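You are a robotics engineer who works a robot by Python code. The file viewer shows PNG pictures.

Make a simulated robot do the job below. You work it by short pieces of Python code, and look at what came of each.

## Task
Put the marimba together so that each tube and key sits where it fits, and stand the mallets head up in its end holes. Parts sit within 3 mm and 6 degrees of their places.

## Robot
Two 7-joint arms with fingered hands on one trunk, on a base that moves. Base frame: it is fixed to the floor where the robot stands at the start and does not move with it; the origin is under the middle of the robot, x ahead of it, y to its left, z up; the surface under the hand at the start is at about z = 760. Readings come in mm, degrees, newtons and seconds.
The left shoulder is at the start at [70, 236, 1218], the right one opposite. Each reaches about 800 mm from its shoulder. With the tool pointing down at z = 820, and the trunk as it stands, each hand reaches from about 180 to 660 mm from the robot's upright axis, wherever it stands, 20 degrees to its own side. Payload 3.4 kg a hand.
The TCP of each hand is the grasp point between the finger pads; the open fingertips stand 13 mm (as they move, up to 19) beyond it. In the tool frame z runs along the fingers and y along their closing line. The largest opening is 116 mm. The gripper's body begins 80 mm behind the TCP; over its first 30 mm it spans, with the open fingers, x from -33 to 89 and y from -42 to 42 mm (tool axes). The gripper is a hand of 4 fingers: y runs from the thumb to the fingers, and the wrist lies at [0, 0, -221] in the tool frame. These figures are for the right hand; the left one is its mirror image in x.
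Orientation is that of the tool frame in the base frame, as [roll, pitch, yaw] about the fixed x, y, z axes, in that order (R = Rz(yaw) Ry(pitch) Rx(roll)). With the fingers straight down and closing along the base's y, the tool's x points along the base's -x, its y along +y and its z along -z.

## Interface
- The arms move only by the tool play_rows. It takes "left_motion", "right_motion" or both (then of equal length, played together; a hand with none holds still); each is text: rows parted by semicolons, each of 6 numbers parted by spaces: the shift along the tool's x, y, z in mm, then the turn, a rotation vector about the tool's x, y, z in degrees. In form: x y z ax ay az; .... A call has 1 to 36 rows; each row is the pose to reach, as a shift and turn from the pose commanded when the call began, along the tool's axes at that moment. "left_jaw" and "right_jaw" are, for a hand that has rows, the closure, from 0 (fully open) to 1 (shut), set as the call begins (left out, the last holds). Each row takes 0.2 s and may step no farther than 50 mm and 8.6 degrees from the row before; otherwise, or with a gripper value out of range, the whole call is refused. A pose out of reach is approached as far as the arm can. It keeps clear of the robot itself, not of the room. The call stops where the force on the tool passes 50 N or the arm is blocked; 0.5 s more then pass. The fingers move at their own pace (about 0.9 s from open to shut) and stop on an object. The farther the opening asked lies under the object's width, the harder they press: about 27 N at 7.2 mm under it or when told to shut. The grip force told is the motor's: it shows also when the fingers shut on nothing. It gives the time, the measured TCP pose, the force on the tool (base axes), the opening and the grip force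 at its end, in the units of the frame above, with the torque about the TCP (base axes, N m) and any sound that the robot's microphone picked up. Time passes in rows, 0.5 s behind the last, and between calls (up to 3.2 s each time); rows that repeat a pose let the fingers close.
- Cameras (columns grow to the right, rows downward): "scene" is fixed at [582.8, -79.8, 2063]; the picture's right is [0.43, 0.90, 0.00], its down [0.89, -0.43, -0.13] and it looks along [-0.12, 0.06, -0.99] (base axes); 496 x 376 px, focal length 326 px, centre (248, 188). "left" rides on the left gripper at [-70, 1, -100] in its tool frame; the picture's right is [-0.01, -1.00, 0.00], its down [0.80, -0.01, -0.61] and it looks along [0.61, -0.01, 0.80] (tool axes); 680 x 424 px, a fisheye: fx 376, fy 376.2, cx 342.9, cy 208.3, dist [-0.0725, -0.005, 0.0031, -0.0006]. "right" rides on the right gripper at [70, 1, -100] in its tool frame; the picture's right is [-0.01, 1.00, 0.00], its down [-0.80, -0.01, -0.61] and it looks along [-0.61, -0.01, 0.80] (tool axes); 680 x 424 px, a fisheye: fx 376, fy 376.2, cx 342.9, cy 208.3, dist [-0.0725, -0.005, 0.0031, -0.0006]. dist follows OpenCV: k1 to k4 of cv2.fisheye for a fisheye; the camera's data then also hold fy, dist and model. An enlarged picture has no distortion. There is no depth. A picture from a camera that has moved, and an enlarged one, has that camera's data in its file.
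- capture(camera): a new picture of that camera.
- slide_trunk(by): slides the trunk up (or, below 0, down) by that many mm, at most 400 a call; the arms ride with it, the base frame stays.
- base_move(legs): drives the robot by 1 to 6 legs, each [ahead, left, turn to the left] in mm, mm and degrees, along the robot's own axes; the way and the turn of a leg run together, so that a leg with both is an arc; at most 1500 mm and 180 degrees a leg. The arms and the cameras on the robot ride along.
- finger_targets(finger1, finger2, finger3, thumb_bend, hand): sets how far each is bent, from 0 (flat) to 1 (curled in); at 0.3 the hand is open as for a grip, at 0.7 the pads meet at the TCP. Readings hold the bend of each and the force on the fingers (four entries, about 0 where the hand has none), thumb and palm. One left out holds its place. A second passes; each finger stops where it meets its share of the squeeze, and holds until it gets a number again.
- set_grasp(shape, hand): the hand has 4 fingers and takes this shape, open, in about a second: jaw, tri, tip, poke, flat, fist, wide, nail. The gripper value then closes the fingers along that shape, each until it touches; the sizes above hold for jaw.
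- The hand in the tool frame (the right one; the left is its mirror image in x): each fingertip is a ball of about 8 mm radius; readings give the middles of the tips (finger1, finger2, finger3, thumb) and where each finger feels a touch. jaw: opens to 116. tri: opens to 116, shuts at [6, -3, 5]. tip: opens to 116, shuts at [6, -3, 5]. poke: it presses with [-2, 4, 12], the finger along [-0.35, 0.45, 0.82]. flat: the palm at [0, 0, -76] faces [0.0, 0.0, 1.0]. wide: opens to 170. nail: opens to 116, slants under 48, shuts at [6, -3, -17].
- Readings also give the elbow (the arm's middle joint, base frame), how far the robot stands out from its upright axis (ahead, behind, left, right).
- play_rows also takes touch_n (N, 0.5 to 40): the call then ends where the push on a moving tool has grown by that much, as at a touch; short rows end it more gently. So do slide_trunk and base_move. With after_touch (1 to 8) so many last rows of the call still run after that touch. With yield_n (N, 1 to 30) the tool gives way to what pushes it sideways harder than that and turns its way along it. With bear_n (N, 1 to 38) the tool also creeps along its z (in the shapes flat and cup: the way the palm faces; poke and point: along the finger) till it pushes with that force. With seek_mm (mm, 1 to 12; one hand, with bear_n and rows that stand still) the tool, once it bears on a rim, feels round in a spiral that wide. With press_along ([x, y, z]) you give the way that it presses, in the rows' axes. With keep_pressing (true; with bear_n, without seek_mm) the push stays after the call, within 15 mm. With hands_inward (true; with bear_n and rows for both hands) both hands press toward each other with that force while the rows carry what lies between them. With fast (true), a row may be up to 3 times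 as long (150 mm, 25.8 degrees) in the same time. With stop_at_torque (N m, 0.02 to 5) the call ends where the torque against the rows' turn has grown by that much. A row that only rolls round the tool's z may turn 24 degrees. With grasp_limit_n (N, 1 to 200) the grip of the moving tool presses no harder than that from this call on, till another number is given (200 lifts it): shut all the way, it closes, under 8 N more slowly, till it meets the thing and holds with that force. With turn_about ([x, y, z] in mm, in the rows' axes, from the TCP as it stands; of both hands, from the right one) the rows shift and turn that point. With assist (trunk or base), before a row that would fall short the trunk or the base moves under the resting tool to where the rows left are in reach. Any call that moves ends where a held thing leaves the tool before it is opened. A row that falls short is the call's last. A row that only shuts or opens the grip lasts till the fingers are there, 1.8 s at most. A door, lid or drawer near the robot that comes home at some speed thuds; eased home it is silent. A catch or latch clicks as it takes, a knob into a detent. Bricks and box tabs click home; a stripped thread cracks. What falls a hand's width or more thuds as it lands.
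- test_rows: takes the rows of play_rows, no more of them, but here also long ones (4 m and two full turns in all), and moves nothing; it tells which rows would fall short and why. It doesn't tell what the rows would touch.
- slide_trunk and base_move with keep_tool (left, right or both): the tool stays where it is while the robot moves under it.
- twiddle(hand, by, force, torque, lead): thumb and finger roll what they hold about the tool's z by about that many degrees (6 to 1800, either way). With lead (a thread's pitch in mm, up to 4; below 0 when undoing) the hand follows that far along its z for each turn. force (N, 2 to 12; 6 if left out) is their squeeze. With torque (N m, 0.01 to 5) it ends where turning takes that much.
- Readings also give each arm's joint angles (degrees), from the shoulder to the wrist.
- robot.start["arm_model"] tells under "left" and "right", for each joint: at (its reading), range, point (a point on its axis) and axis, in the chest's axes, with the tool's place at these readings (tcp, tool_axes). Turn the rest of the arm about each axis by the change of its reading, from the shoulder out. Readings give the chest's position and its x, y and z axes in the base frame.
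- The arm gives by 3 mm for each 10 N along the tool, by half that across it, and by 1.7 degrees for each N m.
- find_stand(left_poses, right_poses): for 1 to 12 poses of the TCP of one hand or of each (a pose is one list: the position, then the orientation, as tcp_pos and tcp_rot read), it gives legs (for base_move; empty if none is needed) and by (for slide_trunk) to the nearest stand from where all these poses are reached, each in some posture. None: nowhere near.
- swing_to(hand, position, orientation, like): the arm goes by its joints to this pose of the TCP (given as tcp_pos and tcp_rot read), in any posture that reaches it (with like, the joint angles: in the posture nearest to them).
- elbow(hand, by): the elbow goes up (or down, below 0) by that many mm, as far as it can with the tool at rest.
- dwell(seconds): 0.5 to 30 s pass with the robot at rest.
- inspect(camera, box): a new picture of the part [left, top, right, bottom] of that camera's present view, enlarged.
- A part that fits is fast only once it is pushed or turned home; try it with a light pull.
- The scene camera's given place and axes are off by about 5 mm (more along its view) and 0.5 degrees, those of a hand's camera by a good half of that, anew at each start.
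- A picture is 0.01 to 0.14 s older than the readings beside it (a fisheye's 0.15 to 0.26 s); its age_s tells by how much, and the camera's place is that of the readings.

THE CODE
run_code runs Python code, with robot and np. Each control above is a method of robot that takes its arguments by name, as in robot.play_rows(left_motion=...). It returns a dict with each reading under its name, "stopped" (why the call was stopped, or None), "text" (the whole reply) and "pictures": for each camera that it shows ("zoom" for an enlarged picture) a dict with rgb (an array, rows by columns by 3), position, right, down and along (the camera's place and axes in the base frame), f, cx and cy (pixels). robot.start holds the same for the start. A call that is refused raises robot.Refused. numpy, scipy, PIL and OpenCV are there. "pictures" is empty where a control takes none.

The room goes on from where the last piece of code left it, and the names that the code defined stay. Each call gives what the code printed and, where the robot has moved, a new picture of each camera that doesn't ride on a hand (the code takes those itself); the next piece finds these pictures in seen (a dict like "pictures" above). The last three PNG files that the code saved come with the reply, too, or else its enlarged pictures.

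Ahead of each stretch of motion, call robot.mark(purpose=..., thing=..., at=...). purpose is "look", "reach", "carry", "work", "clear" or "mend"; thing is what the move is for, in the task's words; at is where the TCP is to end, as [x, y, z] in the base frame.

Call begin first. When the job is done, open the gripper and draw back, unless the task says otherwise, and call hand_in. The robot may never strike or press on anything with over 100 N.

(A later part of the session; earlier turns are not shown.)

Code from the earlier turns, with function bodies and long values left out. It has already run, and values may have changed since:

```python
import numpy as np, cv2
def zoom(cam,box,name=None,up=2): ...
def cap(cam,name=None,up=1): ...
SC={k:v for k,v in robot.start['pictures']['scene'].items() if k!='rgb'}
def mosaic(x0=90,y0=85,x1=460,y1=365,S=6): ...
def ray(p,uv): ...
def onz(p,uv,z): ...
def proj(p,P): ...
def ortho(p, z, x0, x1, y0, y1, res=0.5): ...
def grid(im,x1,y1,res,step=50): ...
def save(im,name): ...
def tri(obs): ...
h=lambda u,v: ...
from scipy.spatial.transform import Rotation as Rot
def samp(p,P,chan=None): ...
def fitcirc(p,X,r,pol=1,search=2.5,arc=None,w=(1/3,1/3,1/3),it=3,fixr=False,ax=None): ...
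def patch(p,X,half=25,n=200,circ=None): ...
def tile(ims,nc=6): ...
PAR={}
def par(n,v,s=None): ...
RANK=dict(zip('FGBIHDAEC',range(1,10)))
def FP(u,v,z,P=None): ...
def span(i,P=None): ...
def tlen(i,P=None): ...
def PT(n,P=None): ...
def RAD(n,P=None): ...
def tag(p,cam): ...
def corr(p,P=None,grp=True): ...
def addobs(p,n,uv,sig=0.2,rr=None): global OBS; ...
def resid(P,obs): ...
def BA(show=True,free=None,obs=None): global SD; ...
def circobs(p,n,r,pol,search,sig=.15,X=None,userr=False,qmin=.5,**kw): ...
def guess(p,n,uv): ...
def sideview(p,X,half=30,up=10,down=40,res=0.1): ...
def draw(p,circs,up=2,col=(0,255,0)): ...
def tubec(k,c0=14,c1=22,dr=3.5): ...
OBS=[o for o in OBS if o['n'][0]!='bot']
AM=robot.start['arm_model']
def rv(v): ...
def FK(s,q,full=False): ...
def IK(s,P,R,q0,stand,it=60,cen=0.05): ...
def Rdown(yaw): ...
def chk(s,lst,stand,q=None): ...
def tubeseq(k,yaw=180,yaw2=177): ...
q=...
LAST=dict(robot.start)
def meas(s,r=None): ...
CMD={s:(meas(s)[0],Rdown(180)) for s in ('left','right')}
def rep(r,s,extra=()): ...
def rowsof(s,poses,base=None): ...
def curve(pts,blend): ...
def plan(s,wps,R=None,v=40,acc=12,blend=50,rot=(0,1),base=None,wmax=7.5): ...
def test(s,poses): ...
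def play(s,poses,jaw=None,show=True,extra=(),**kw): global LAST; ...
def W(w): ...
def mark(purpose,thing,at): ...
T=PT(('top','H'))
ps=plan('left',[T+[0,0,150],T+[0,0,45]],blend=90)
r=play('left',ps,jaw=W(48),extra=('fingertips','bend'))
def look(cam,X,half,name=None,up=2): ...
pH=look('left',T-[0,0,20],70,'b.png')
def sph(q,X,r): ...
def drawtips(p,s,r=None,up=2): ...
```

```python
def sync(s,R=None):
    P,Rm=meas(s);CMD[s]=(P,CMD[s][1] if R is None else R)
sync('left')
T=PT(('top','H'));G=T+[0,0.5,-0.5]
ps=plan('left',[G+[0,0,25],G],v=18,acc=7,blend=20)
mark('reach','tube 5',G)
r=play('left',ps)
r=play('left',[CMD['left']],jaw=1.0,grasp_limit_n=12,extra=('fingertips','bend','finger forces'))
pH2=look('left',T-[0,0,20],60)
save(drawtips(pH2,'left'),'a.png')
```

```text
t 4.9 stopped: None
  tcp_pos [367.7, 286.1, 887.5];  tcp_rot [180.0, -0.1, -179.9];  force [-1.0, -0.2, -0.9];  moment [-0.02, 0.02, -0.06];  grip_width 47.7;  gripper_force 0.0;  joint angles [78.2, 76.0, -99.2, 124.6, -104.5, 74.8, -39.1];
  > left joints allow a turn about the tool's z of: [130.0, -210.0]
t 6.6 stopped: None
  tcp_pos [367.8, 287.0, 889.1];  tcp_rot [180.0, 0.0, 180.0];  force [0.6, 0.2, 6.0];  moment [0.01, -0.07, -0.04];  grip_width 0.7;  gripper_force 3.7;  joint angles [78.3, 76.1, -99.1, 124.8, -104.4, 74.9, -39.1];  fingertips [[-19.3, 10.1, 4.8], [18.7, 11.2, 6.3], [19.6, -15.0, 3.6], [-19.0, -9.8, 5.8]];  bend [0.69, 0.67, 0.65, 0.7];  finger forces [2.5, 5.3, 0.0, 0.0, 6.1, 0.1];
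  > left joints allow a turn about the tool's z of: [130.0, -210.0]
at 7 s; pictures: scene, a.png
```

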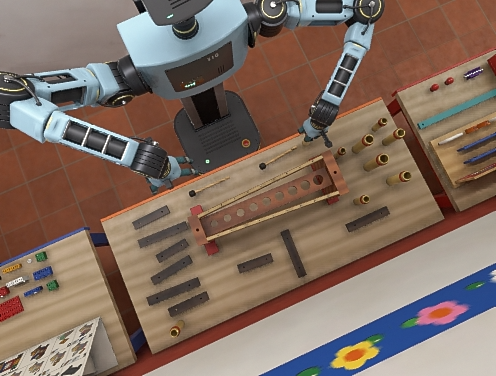

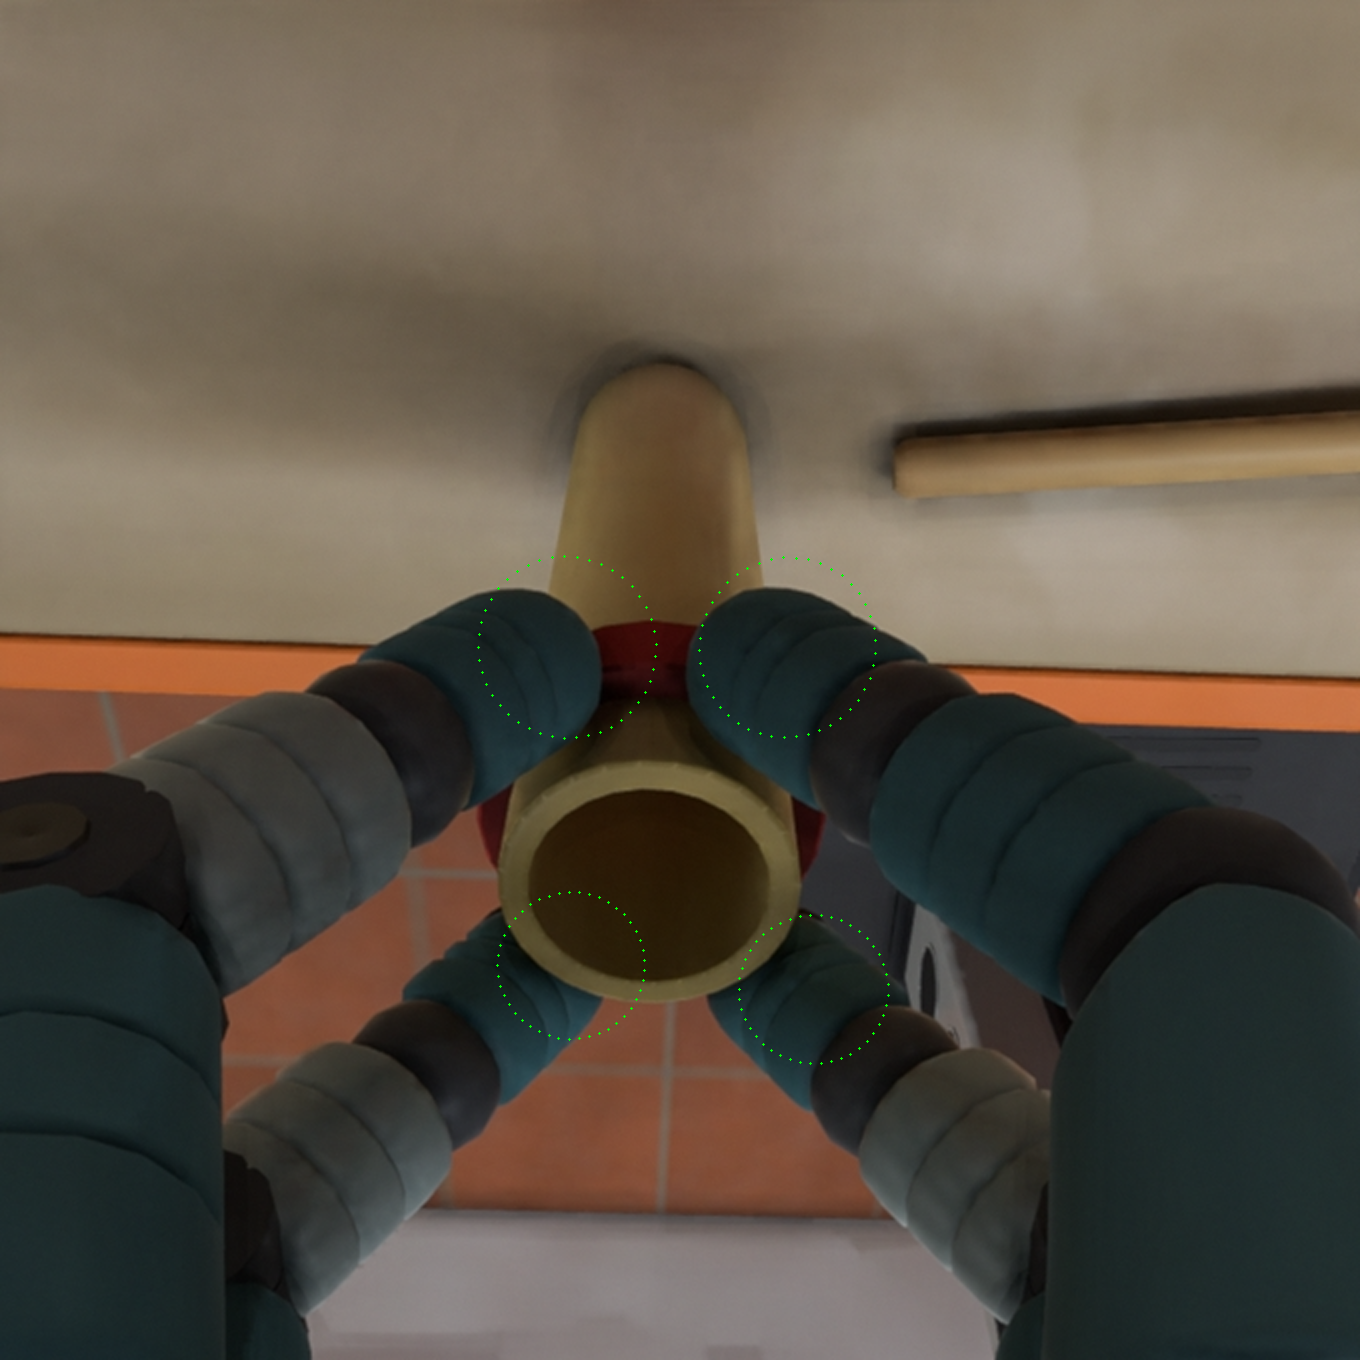

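```python
r=robot.capture(camera='left');print(r['text']);print(r.keys())
print(LAST['text'])
pH2=look('left',T-[0,0,20],60)
save(drawtips(pH2,'left'),'a.png')
pR=look('right',T-[0,0,10],60,'b.png')
```

```text
taken
dict_keys(['stopped', 'text', 'taken', 'pictures'])
t: 6.6
left_tcp_pos: [367.8, 287.0, 889.1]
left_tcp_rot: [180.0, 0.0, 180.0]
left_force: [0.6, 0.2, 6.0]
left_mean force: [0.01, 0.1, 1.24]
left_moment: [0.01, -0.07, -0.04]
left_grip_width: 0.7
left_gripper_force: 3.7
left_shape: jaw
left_bend: [0.69, 0.67, 0.65, 0.7]
left_finger forces: [2.5, 5.3, 0.0, 0.0, 6.1, 0.1]
left_fingertips: [[-19.3, 10.1, 4.8], [18.7, 11.2, 6.3], [19.6, -15.0, 3.6], [-19.0, -9.8, 5.8]]
left_touch: [[-15.4, 7.7, 10.6], [15.0, 11.0, 11.8], -, [-15.6, -8.3, 12.8]]
left_joint angles: [78.3, 76.1, -99.1, 124.8, -104.4, 74.9, -39.1]
left_elbow: [163.2, 494.8, 1200.2]
right_tcp_pos: [353.1, -211.4, 1133.1]
right_tcp_rot: [179.8, -0.1, -180.0]
right_force: [0.5, 0.7, 0.4]
right_mean force: [-0.09, 0.09, 0.16]
right_moment: [0.0, 0.01, 0.02]
right_grip_width: 115.9
right_gripper_force: 0.0
right_shape: jaw
right_bend: [0.3, 0.3, 0.3, 0.3]
right_finger forces: [0.0, 0.0, 0.0, 0.1, 0.0, 0.0]
right_fingertips: [[19.5, 66.0, 5.0], [-19.0, 66.3, 4.4], [-19.0, -66.6, 4.9], [18.2, -66.0, 5.7]]
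right_joint angles: [-9.6, 137.4, 29.0, 126.2, -43.8, 73.3, 135.8]
right_elbow: [127.9, -410.1, 1422.1]
left joints allow a turn about the tool's z of: [130.0, -210.0]
trunk travel left (down, up): [-725.0, 215.0]
robot x, y, heading: [-2.4, -2.6, -0.2]
stands out: [463.0, 263.0, 561.0, 486.0]
chest position: [0.8, 1.0, 1219.7]
chest axes: [[1.0, 0.0, -0.0015], [0.0, 1.0, 0.0], [0.0015, 0.0, 1.0]]
at 7 s; pictures: a.png, b.png
```

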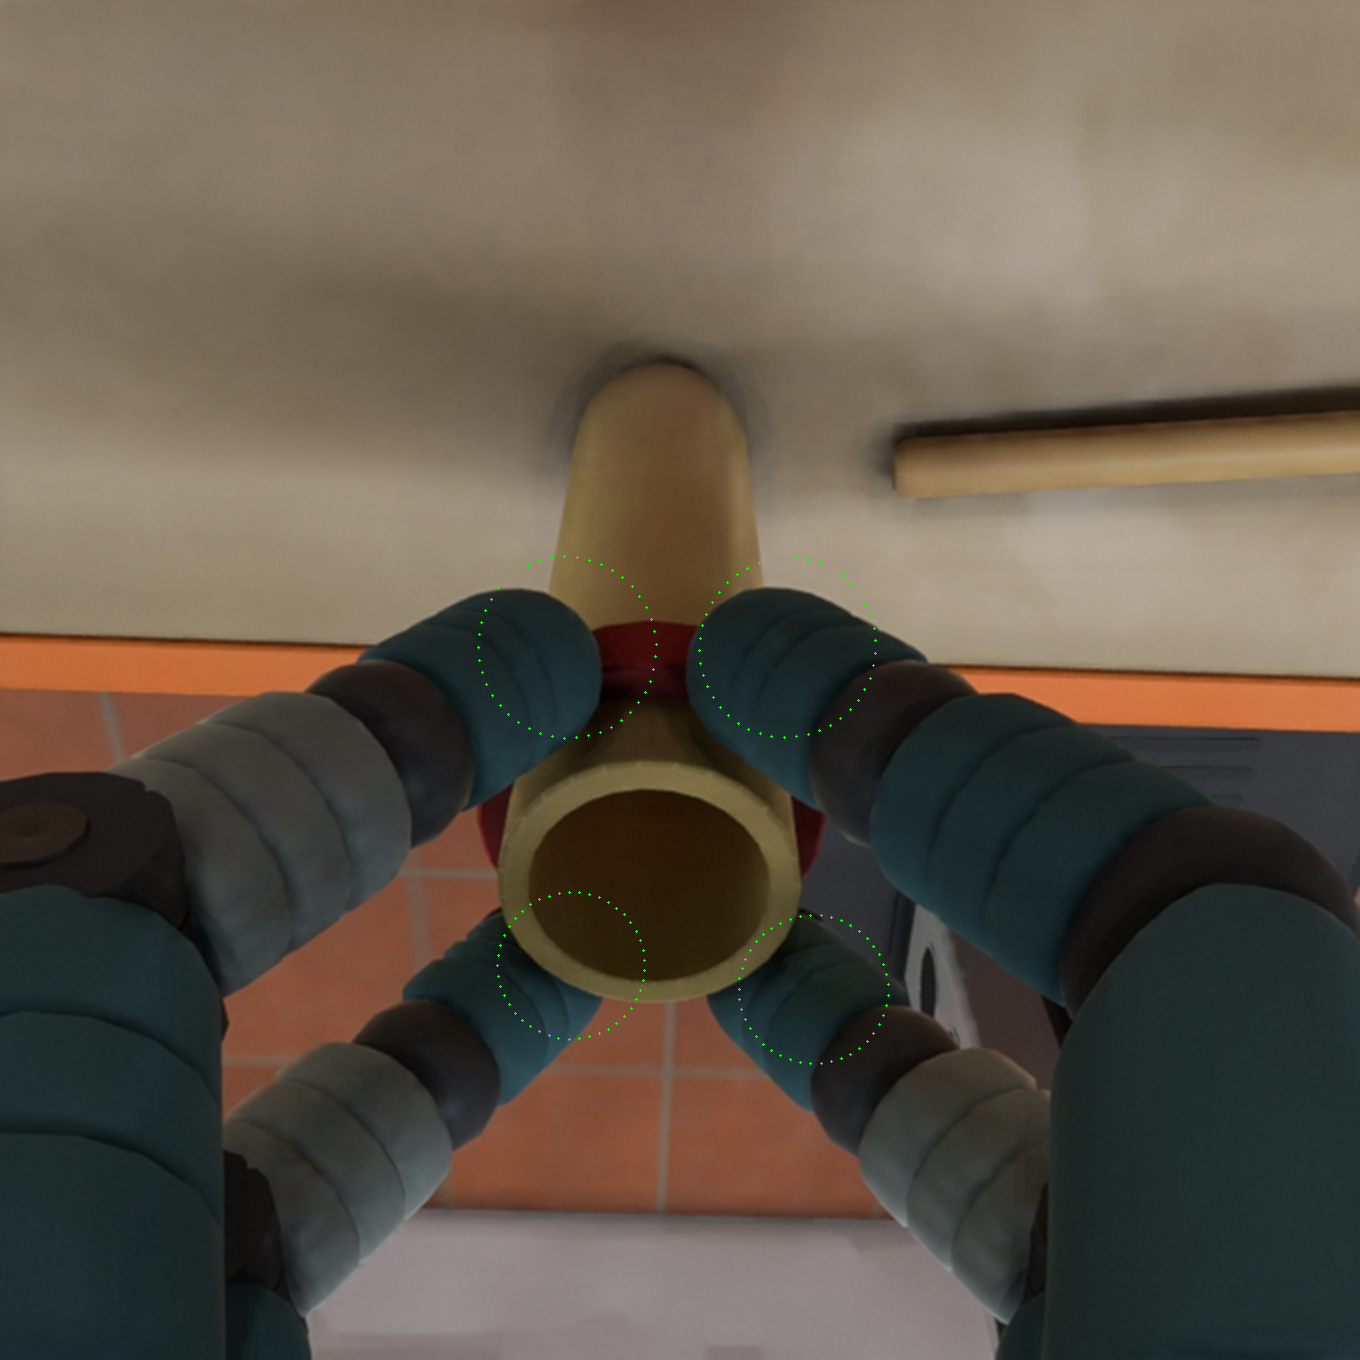

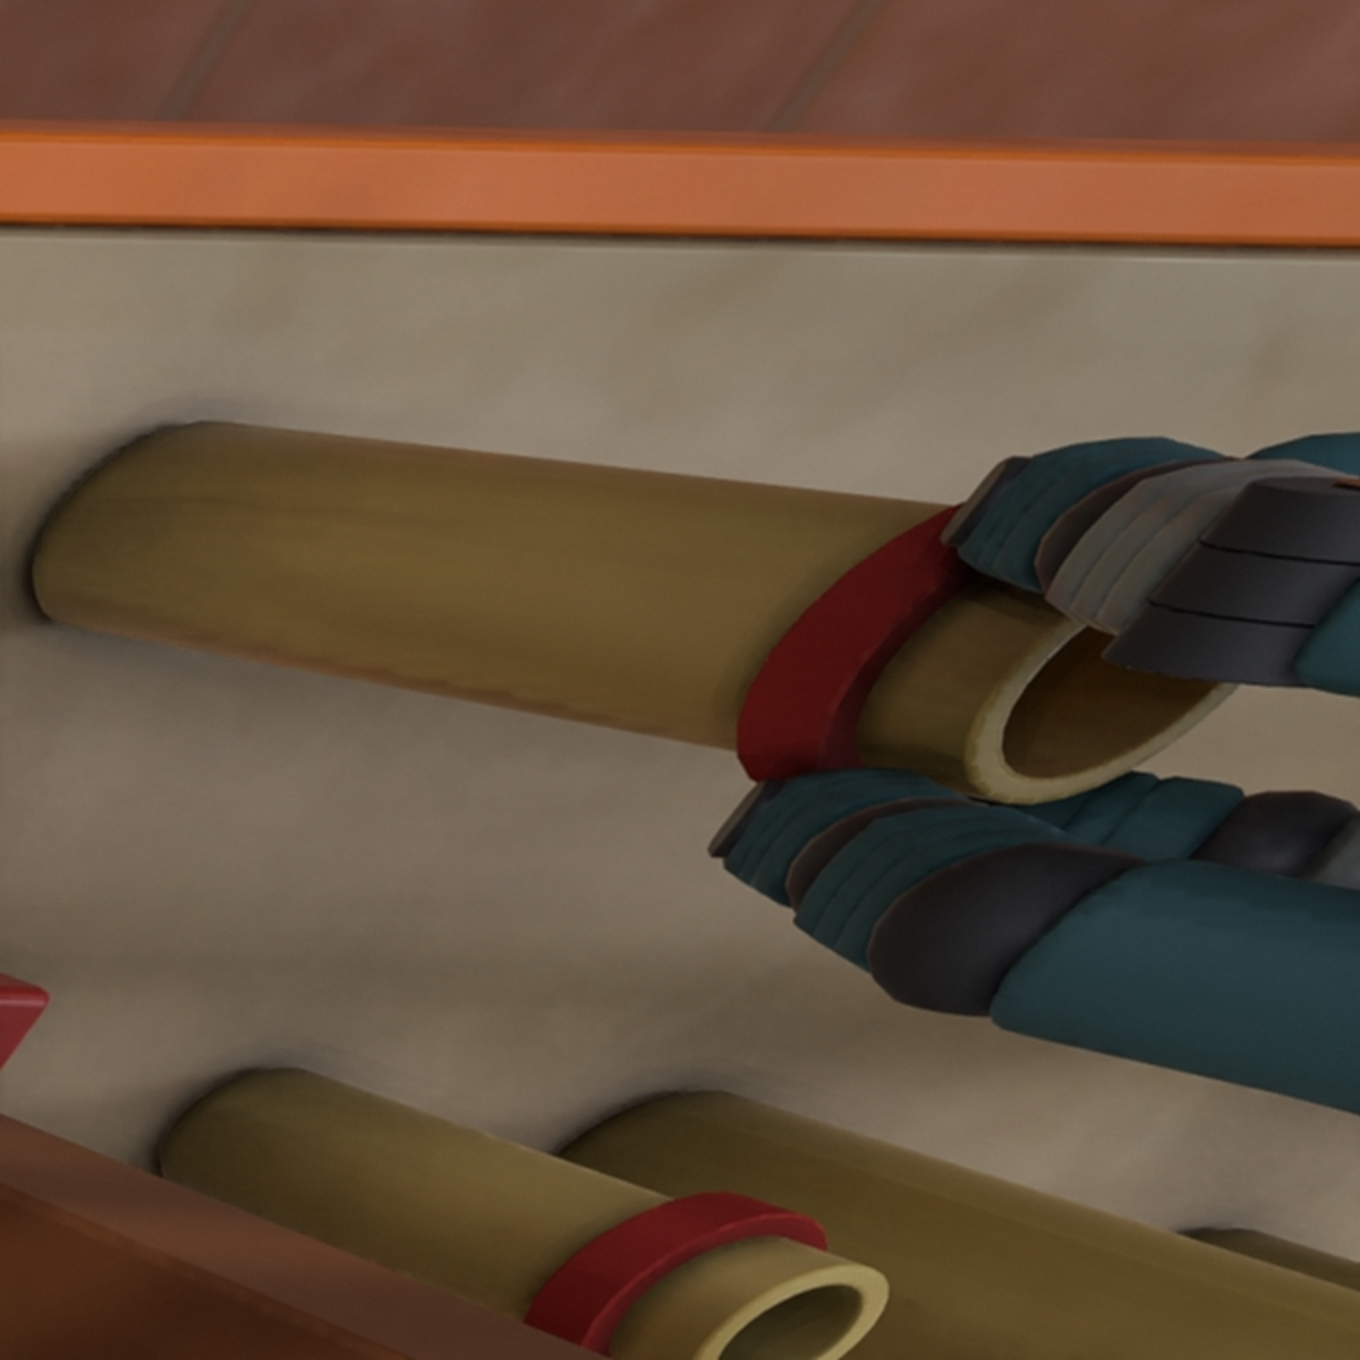

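```python
r=robot.dwell(seconds=0.5);LAST=r;rep(r,'left',('fingertips','bend','finger forces'));print(r.get('left_touch'))
pH2=look('left',T-[0,0,20],60)
save(drawtips(pH2,'left')[300:1200,200:1100],'a.png')
pR=look('right',T-[0,0,10],45)
save(drawtips(pR,'left'),'b.png')
```

```text
t 7.1 stopped: None
  tcp_pos [367.7, 287.3, 888.9];  tcp_rot [180.0, 0.0, -179.9];  force [0.2, 0.6, 4.7];  moment [0.06, -0.01, -0.05];  grip_width 2.1;  gripper_force 12.2;  joint angles [78.3, 76.1, -99.1, 124.8, -104.4, 75.0, -39.1];  fingertips [[-19.0, 7.9, 4.3], [19.4, 9.7, 4.6], [18.8, -13.0, 3.1], [-20.0, -7.8, 3.9]];  bend [0.7, 0.68, 0.67, 0.7];  finger forces [11.9, 15.3, 11.6, 0.0, 14.8, 0.0];
[[-14.1, 8.5, 12.9], [15.1, 10.9, 12.8], [13.4, -12.5, 11.1], [-16.2, -7.2, 12.8]]
at 7 s; pictures: scene, a.png, b.png
```

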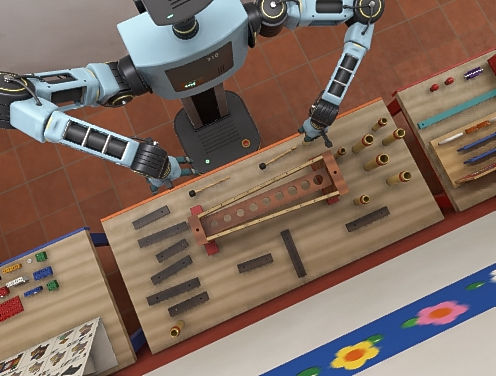

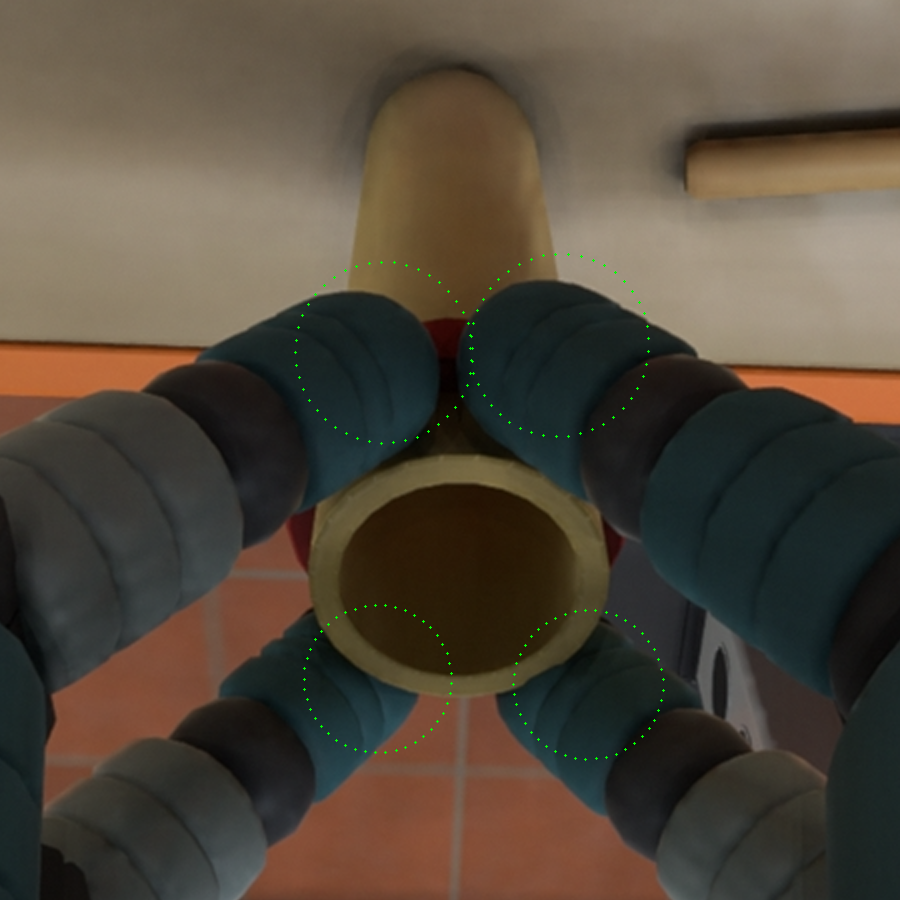

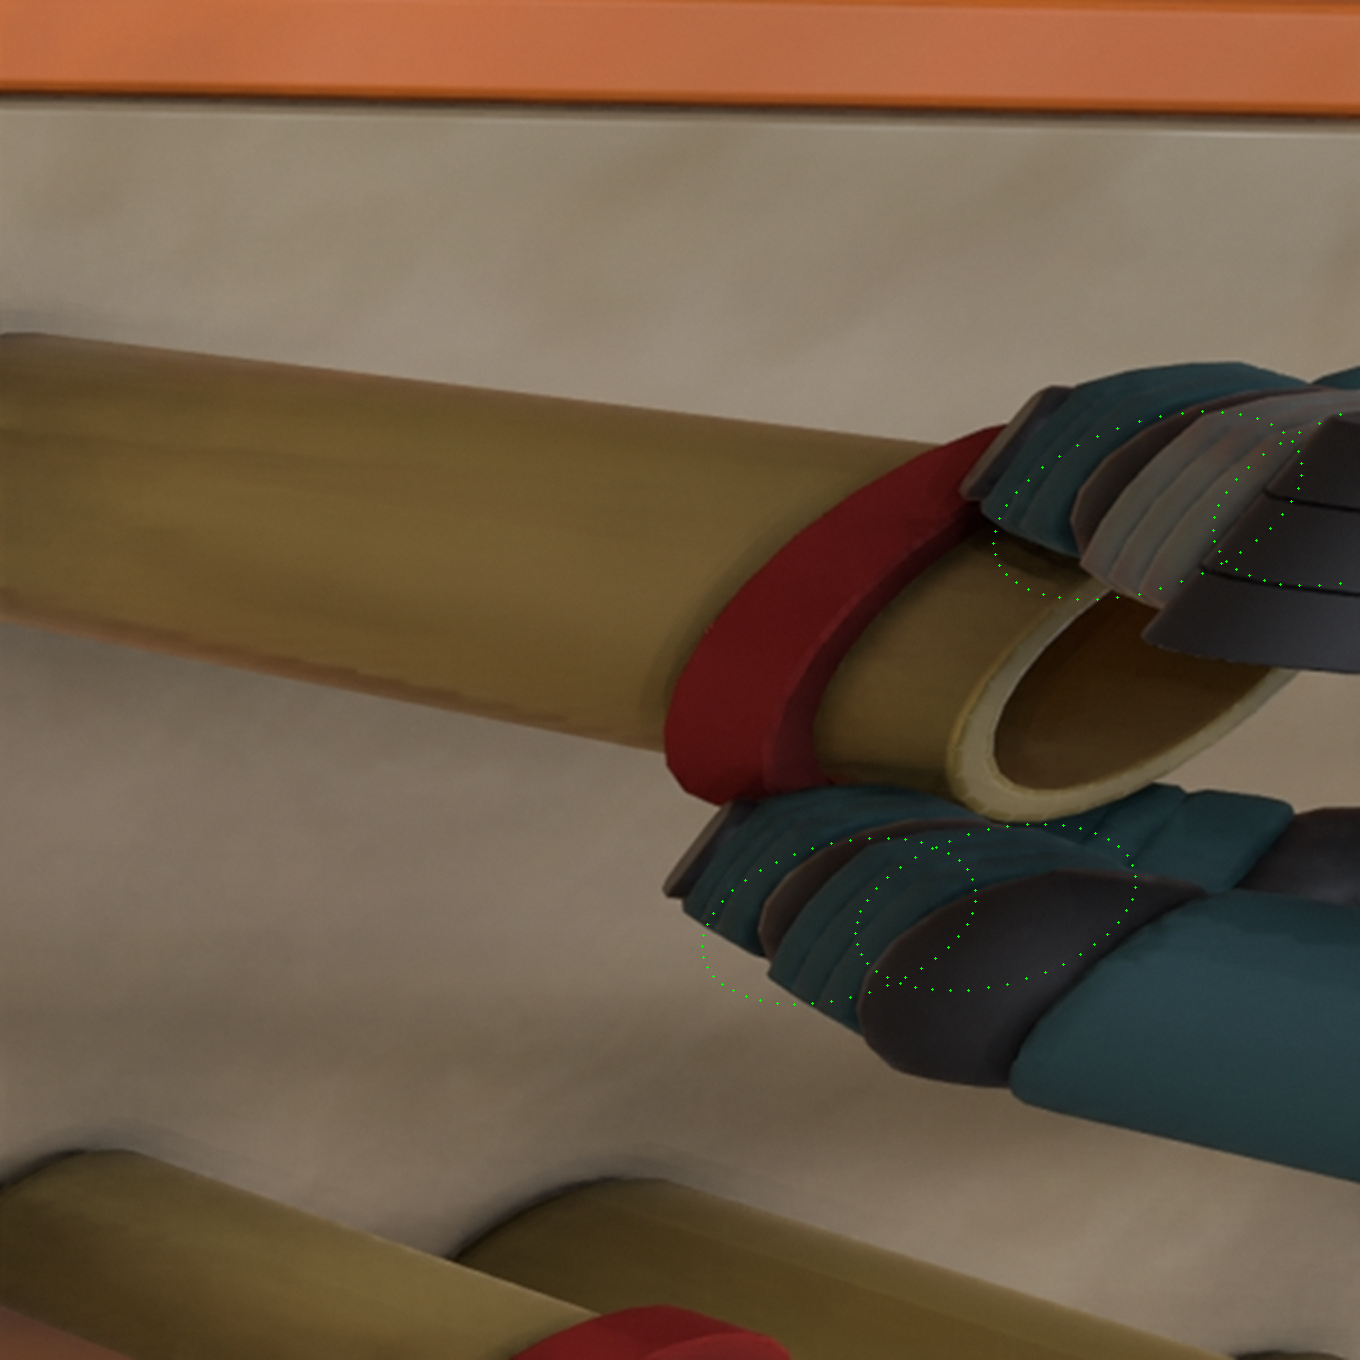

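```python
DBG=[]
for p in (pH2,pR):
    q=corr(p);X,rr,ql=fitcirc(q,T,11.9,1,3);print(p['cam'],X.round(2),rr,ql);DBG.append(patch(q,X,35,500,rr))
save(tile(DBG,2),'a.png')
print(r['text'])
pS=look('scene',T+[0,0,40],120)
save(drawtips(pS,'left'),'b.png')
pS2=look('scene',meas('right')[0],110)
save(drawtips(pS2,'right'),'c.png')
```

```text
left [362.76 288.38 886.92] 11.90103486378878 0.9444444444444445
right [364.25 287.65 886.92] 10.448701620380247 0.25555555555555554
t: 7.1
left_tcp_pos: [367.7, 287.3, 888.9]
left_tcp_rot: [180.0, 0.0, -179.9]
left_force: [0.2, 0.6, 4.7]
left_mean force: [0.5, 0.32, 5.3]
left_moment: [0.06, -0.01, -0.05]
left_grip_width: 2.1
left_gripper_force: 12.2
left_shape: jaw
left_bend: [0.7, 0.68, 0.67, 0.7]
left_finger forces: [11.9, 15.3, 11.6, 0.0, 14.8, 0.0]
left_fingertips: [[-19.0, 7.9, 4.3], [19.4, 9.7, 4.6], [18.8, -13.0, 3.1], [-20.0, -7.8, 3.9]]
left_touch: [[-14.1, 8.5, 12.9], [15.1, 10.9, 12.8], [13.4, -12.5, 11.1], [-16.2, -7.2, 12.8]]
left_joint angles: [78.3, 76.1, -99.1, 124.8, -104.4, 75.0, -39.1]
left_elbow: [161.4, 493.7, 1196.2]
right_tcp_pos: [353.2, -211.2, 1133.1]
right_tcp_rot: [179.8, -0.1, -180.0]
right_force: [-0.5, 0.7, -0.7]
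right_mean force: [-0.12, 0.07, 0.02]
right_moment: [0.01, 0.0, 0.03]
right_grip_width: 115.9
right_gripper_force: 0.1
right_shape: jaw
right_bend: [0.3, 0.3, 0.3, 0.3]
right_finger forces: [0.0, 0.0, 0.0, 0.0, 0.0, 0.0]
right_fingertips: [[19.5, 66.0, 5.0], [-19.0, 66.3, 4.4], [-19.0, -66.6, 4.9], [18.2, -66.0, 5.7]]
right_joint angles: [-9.6, 137.4, 29.0, 126.2, -43.8, 73.4, 135.8]
right_elbow: [127.4, -411.2, 1421.3]
trunk travel left (down, up): [-725.0, 215.0]
robot x, y, heading: [-2.4, -2.6, -0.2]
stands out: [463.0, 263.0, 561.0, 485.0]
chest position: [0.9, 1.2, 1219.6]
chest axes: [[1.0, 0.0, -0.0015], [0.0, 1.0, -0.0002], [0.0015, 0.0002, 1.0]]
at 7 s; pictures: a.png, b.png, c.png
```

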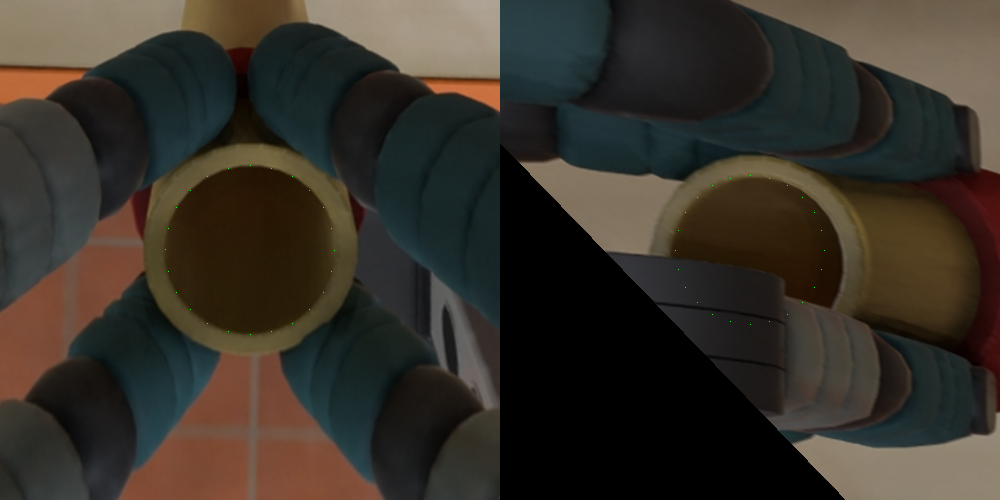

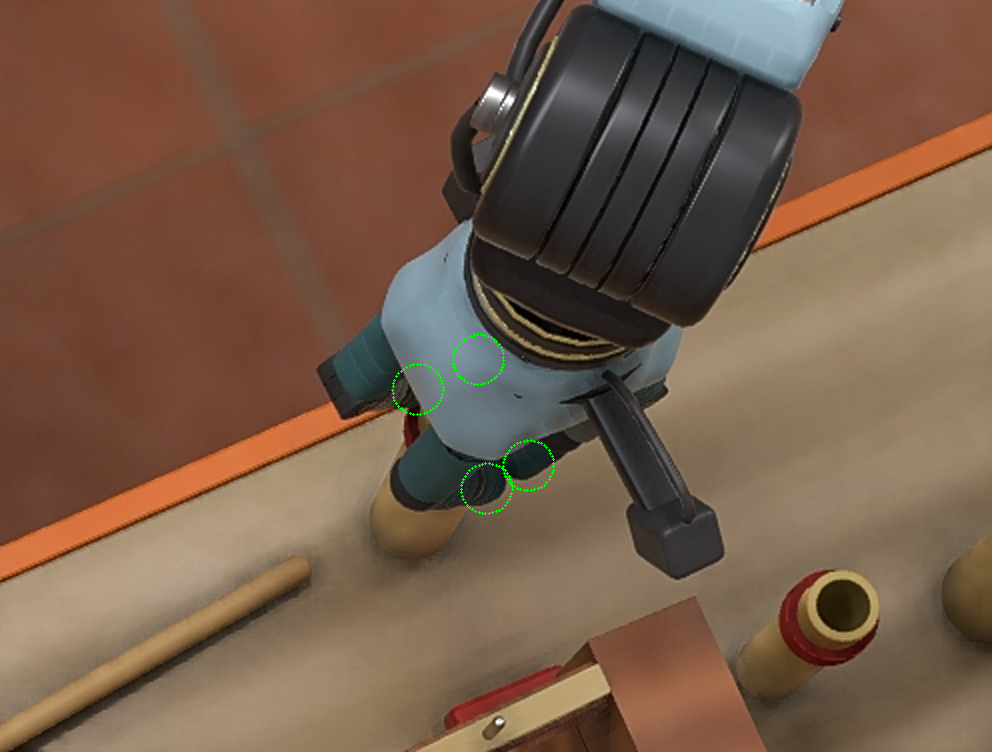

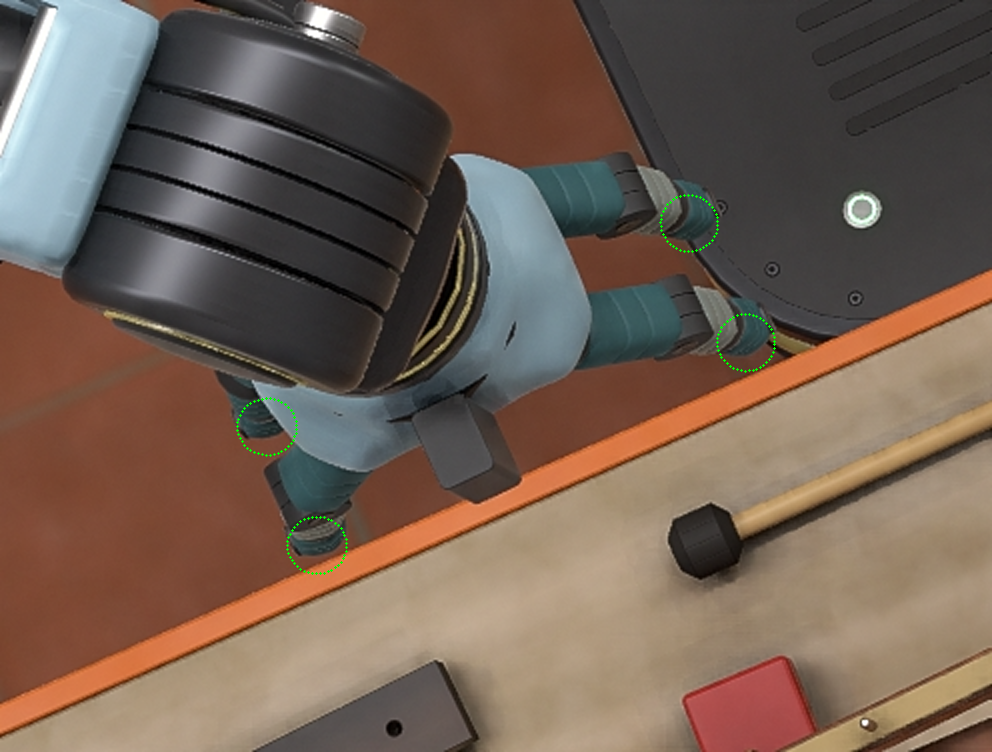

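```python
_RAD=RAD
def RAD(n,P=None):
    P=P or PAR
    if n[0]=='pt': return P['tr'][0]+P['tr'][1]*(n[2]-5)
    return _RAD(n,P)
P_,R_=meas('left')
par('Pc1',P_+R_@np.array([0.9,-0.8,-1.7]),[0.5,0.7,1.0])
DBG=[]
print(circobs(pH2,('pt','c1',5),11.9,1,1,X=[362.76,288.38,886.92],userr=True,sig=.1))
BA()
print(PAR['Pc1'],PT(('top','H')))
pRf=tag(zoom('right',[100,90,600,330]),'right')
save(drawtips(pRf,'right')[300:1000],'a.png')
save(drawtips(pH,'left',dict(LAST,**{'left_tcp_pos':[363.6, 289.1, 933.9],'left_tcp_rot':[180.0, -0.1, -179.9],'left_fingertips':[[-19,31.85,4.8],[19,31.85,4.8],[19,-31.85,4.8],[-19,-31.85,4.8]]}))[700:],'b.png')
```

```text
(array([0.00391722, 0.00406398, 0.        ]), np.float64(11.902409422102554), np.float64(0.9444444444444445))
cam_scene [ 2.69  0.49 -4.51 -0.08 -0.15  0.03] +- [1.57 1.78 1.35 0.08 0.06 0.15]
cam_left [ 1.86  1.31 -3.83  0.1  -0.09  0.12] +- [0.77 0.78 1.27 0.14 0.14 0.15]
cam_right [-2.02  0.76  2.92 -0.22 -0.09  0.21] +- [0.89 1.44 1.2  0.12 0.13 0.15]
fr [523.49  21.62  -3.04] +- [1.05 0.88 0.16]
fz [918.47 946.57 964.72 948.  ] +- [ 1.21  1.2   1.21 10.  ]
fs [110.02   5.51 258.03] +- [0.12 0.02 0.16]
zt [760.29] +- [1.37]
kt [10.] +- [0.49]
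tl [127.62   9.01] +- [0.9  0.08]
tr [11.87  0.75] +- [0.04 0.01]
hr [15.47  0.73] +- [0.09 0.02]
rms 0.36 n 70 bad []
[366.6352478  286.76455304 890.17199812] [368.60105918 285.24196432 887.9033104 ]
at 7 s; pictures: a.png, b.png
```

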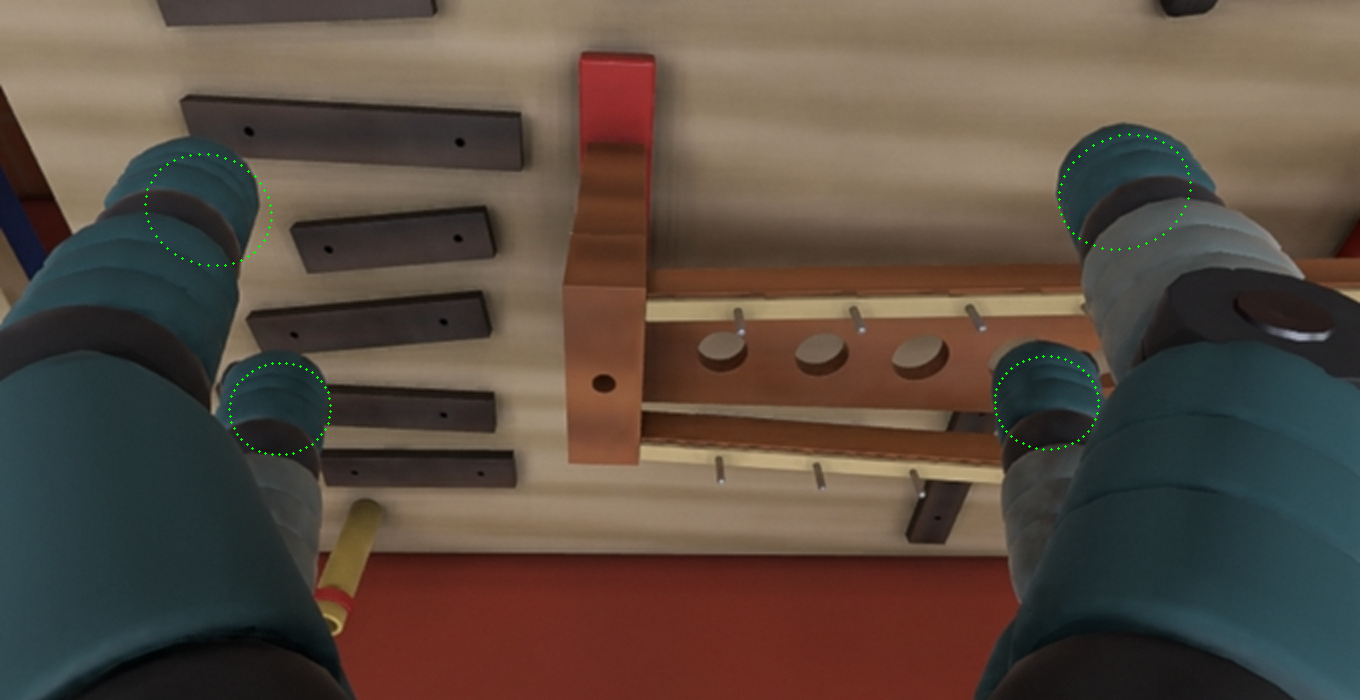

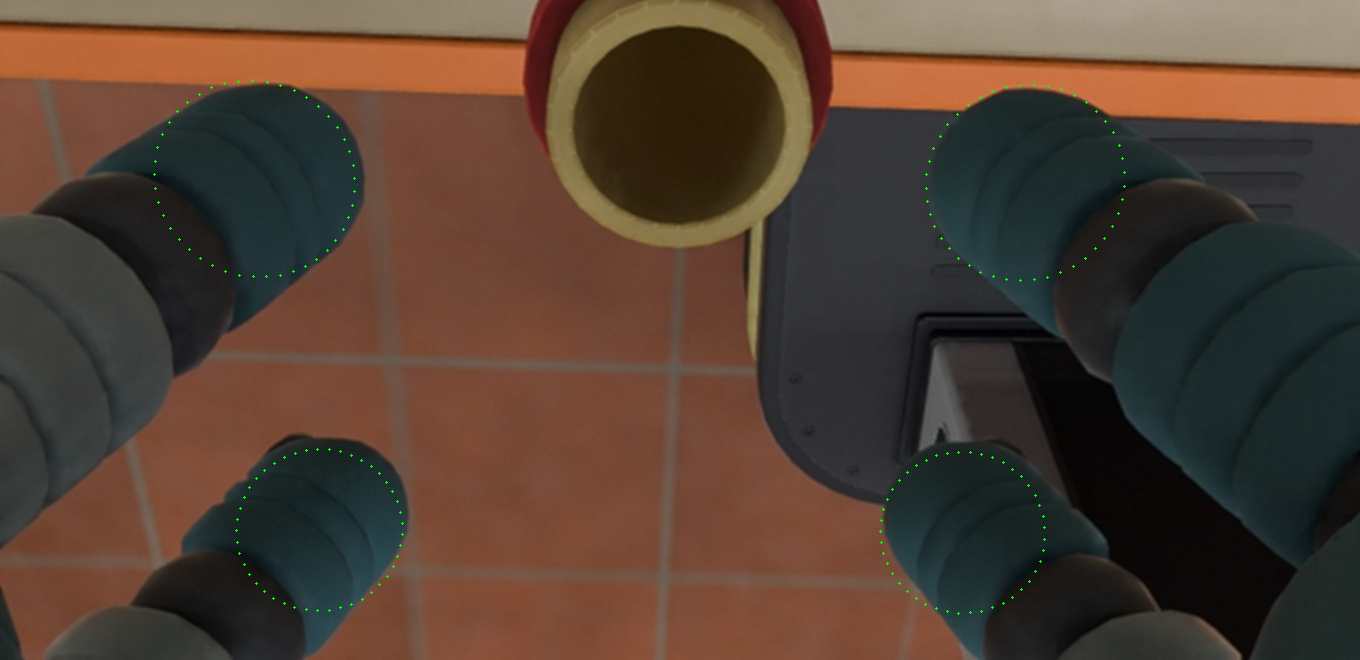

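```python
def resid(P,obs):
    out=[];cache={}
    for o in obs:
        i=id(o['p'])
        if i not in cache: cache[i]=corr(o['p'],P)
        q=cache[i];X=PT(o['n'],P);D=X-q['position']
        if 'dc' not in o:
            B=np.array([q['right'],q['down'],q['along']]); d=B@ray(q,o['uv'])[0]; o['dc']=d/np.linalg.norm(d)
            e=np.cross([0,1,0],d);e/=np.linalg.norm(e);o['e']=np.array([e,np.cross(o['dc'],e)])
            o['rs']=0.04 if np.linalg.norm(D)<260 and o['n'][0]!='hole' else 0.15
        c=np.array([q['right']@D,q['down']@D,q['along']@D])
        r=o['e']@c/o['sig']
        out.append([r[0],r[1],0 if o['rr'] is None else (o['rr']*abs(D[2])-RAD(o['n'],P))/o['rs']])
    return np.array(out)
for o in OBS: o.pop('dc',None)
par('Pm1',np.array([363.6,289.1,933.9])+Rot.from_euler('xyz',[180,-.1,-179.9],degrees=True).as_matrix()@[-19,0,4.8],[1.5,0.25,1.5]);addobs(pH,('pt','m1'),h(647,880),.1)
BA()
def toloc(X):
    x,y,a=PAR['fr'];a=np.radians(a);d=np.array(X)[...,:2]-[x,y]
    return -d[...,0]*np.sin(a)+d[...,1]*np.cos(a), d[...,0]*np.cos(a)+d[...,1]*np.sin(a)
STAND=set('ABCDEFGHI')
def clear_tube(s,ps,L,r,skip=''):
    # least distance of the hanging tube to rails, end blocks and standing tubes
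    pts=np.array([CMD[s][0]]+[p for p,_ in ps]);t=np.linspace(0,len(pts)-1,400);pts=np.c_[[np.interp(t,np.arange(len(pts)),pts[:,k]) for k in range(3)]].T
    zb=pts[:,2]-L;u,v=toloc(pts);hs=(110+u*0.11)/2;out={}
    def d(hd,top): return np.hypot(np.maximum(hd-r,0),np.maximum(zb-top,0)).min().round(1)
    out['rail']=d(np.hypot(np.maximum(np.abs(np.abs(v)-hs)-7,0),np.maximum(np.abs(u)-240,0)),966)
    out['end']=d(np.hypot(np.maximum(np.abs(np.abs(u)-258)-18,0),np.maximum(np.abs(v)-(hs+12),0)),947)
    for k in STAND-set(skip):
        T=PT(('top',k));x=d(np.linalg.norm(pts[:,:2]-T[:2],axis=1)-21,T[2])
        if x<40: out[k]=x
    return out
P0=CMD['left'][0];Hh=PT(('hole',5));L=127
ps=plan('left',[np.r_[P0[:2],1125],np.r_[Hh[:2],1125],Hh+[0,0,L+14]],R=Rdown(177),blend=[150,55],rot=(.2,.8),acc=9)
print(len(ps),clear_tube('left',ps,L,15,'H'));test('left',ps)
mark('carry','tube 5',Hh+[0,0,23])
ps=[(P0+[0,0,3],CMD['left'][1])]+ps
r=play('left',ps,extra=('fingertips','finger forces'));print(r.get('left_touch'));STAND.discard('H')
print(CMD['left'][0])
pI=look('left',Hh,45,'a.png');pR=look('right',Hh+[0,0,20],70,'b.png')
```

```text
cam_scene [ 3.19  0.73 -5.8  -0.09 -0.13  0.06] +- [1.47 1.72 1.17 0.08 0.06 0.15]
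cam_left [ 1.5   1.27 -5.36  0.11 -0.11  0.13] +- [0.43 0.73 0.92 0.14 0.13 0.14]
cam_right [-1.49  2.1   2.41 -0.23 -0.1   0.23] +- [0.56 1.24 1.15 0.12 0.13 0.15]
fr [524.39  22.06  -3.07] +- [0.87 0.53 0.15]
fz [919.79 947.9  966.03 948.  ] +- [ 0.98  0.97  0.99 10.  ]
fs [110.02   5.51 258.02] +- [0.12 0.02 0.16]
zt [761.52] +- [1.21]
kt [10.03] +- [0.49]
tl [127.77   9.01] +- [0.9  0.08]
tr [11.87  0.75] +- [0.04 0.01]
hr [15.47  0.73] +- [0.09 0.02]
rms 0.36 n 71 bad []
18 {'rail': np.float64(29.7), 'end': np.float64(58.9)}
test: every row is in reach
left fingertips at the last pose, as now bent (base frame): [[545.0, 28.0, 1055.0], [507.0, 32.0, 1055.0], [506.0, 9.0, 1056.0], [545.0, 13.0, 1056.0]]
t 12.2 stopped: None
  tcp_pos [525.2, 21.4, 1061.2];  tcp_rot [-180.0, 0.0, 177.1];  force [0.5, 0.3, 0.3];  moment [0.0, 0.01, -0.06];  grip_width 2.0;  gripper_force 8.4;  joint angles [97.7, 12.2, -89.5, 70.6, -83.7, 94.4, -34.2];  fingertips [[-19.1, 6.9, 4.5], [18.4, 8.3, 5.6], [18.8, -14.5, 4.1], [-20.9, -4.6, 4.2]];  finger forces [9.2, 10.9, 12.5, 0.0, 18.2, 0.1];
  > left joints allow a turn about the tool's z of: [130.0, -210.0]
[[-16.6, 4.1, 8.6], [13.7, 9.5, 12.7], [14.6, -14.1, 11.7], [-18.2, -3.7, 10.8]]
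[ 524.38938988   22.06410874 1060.79189787]
at 12 s; pictures: scene, a.png, b.png
```

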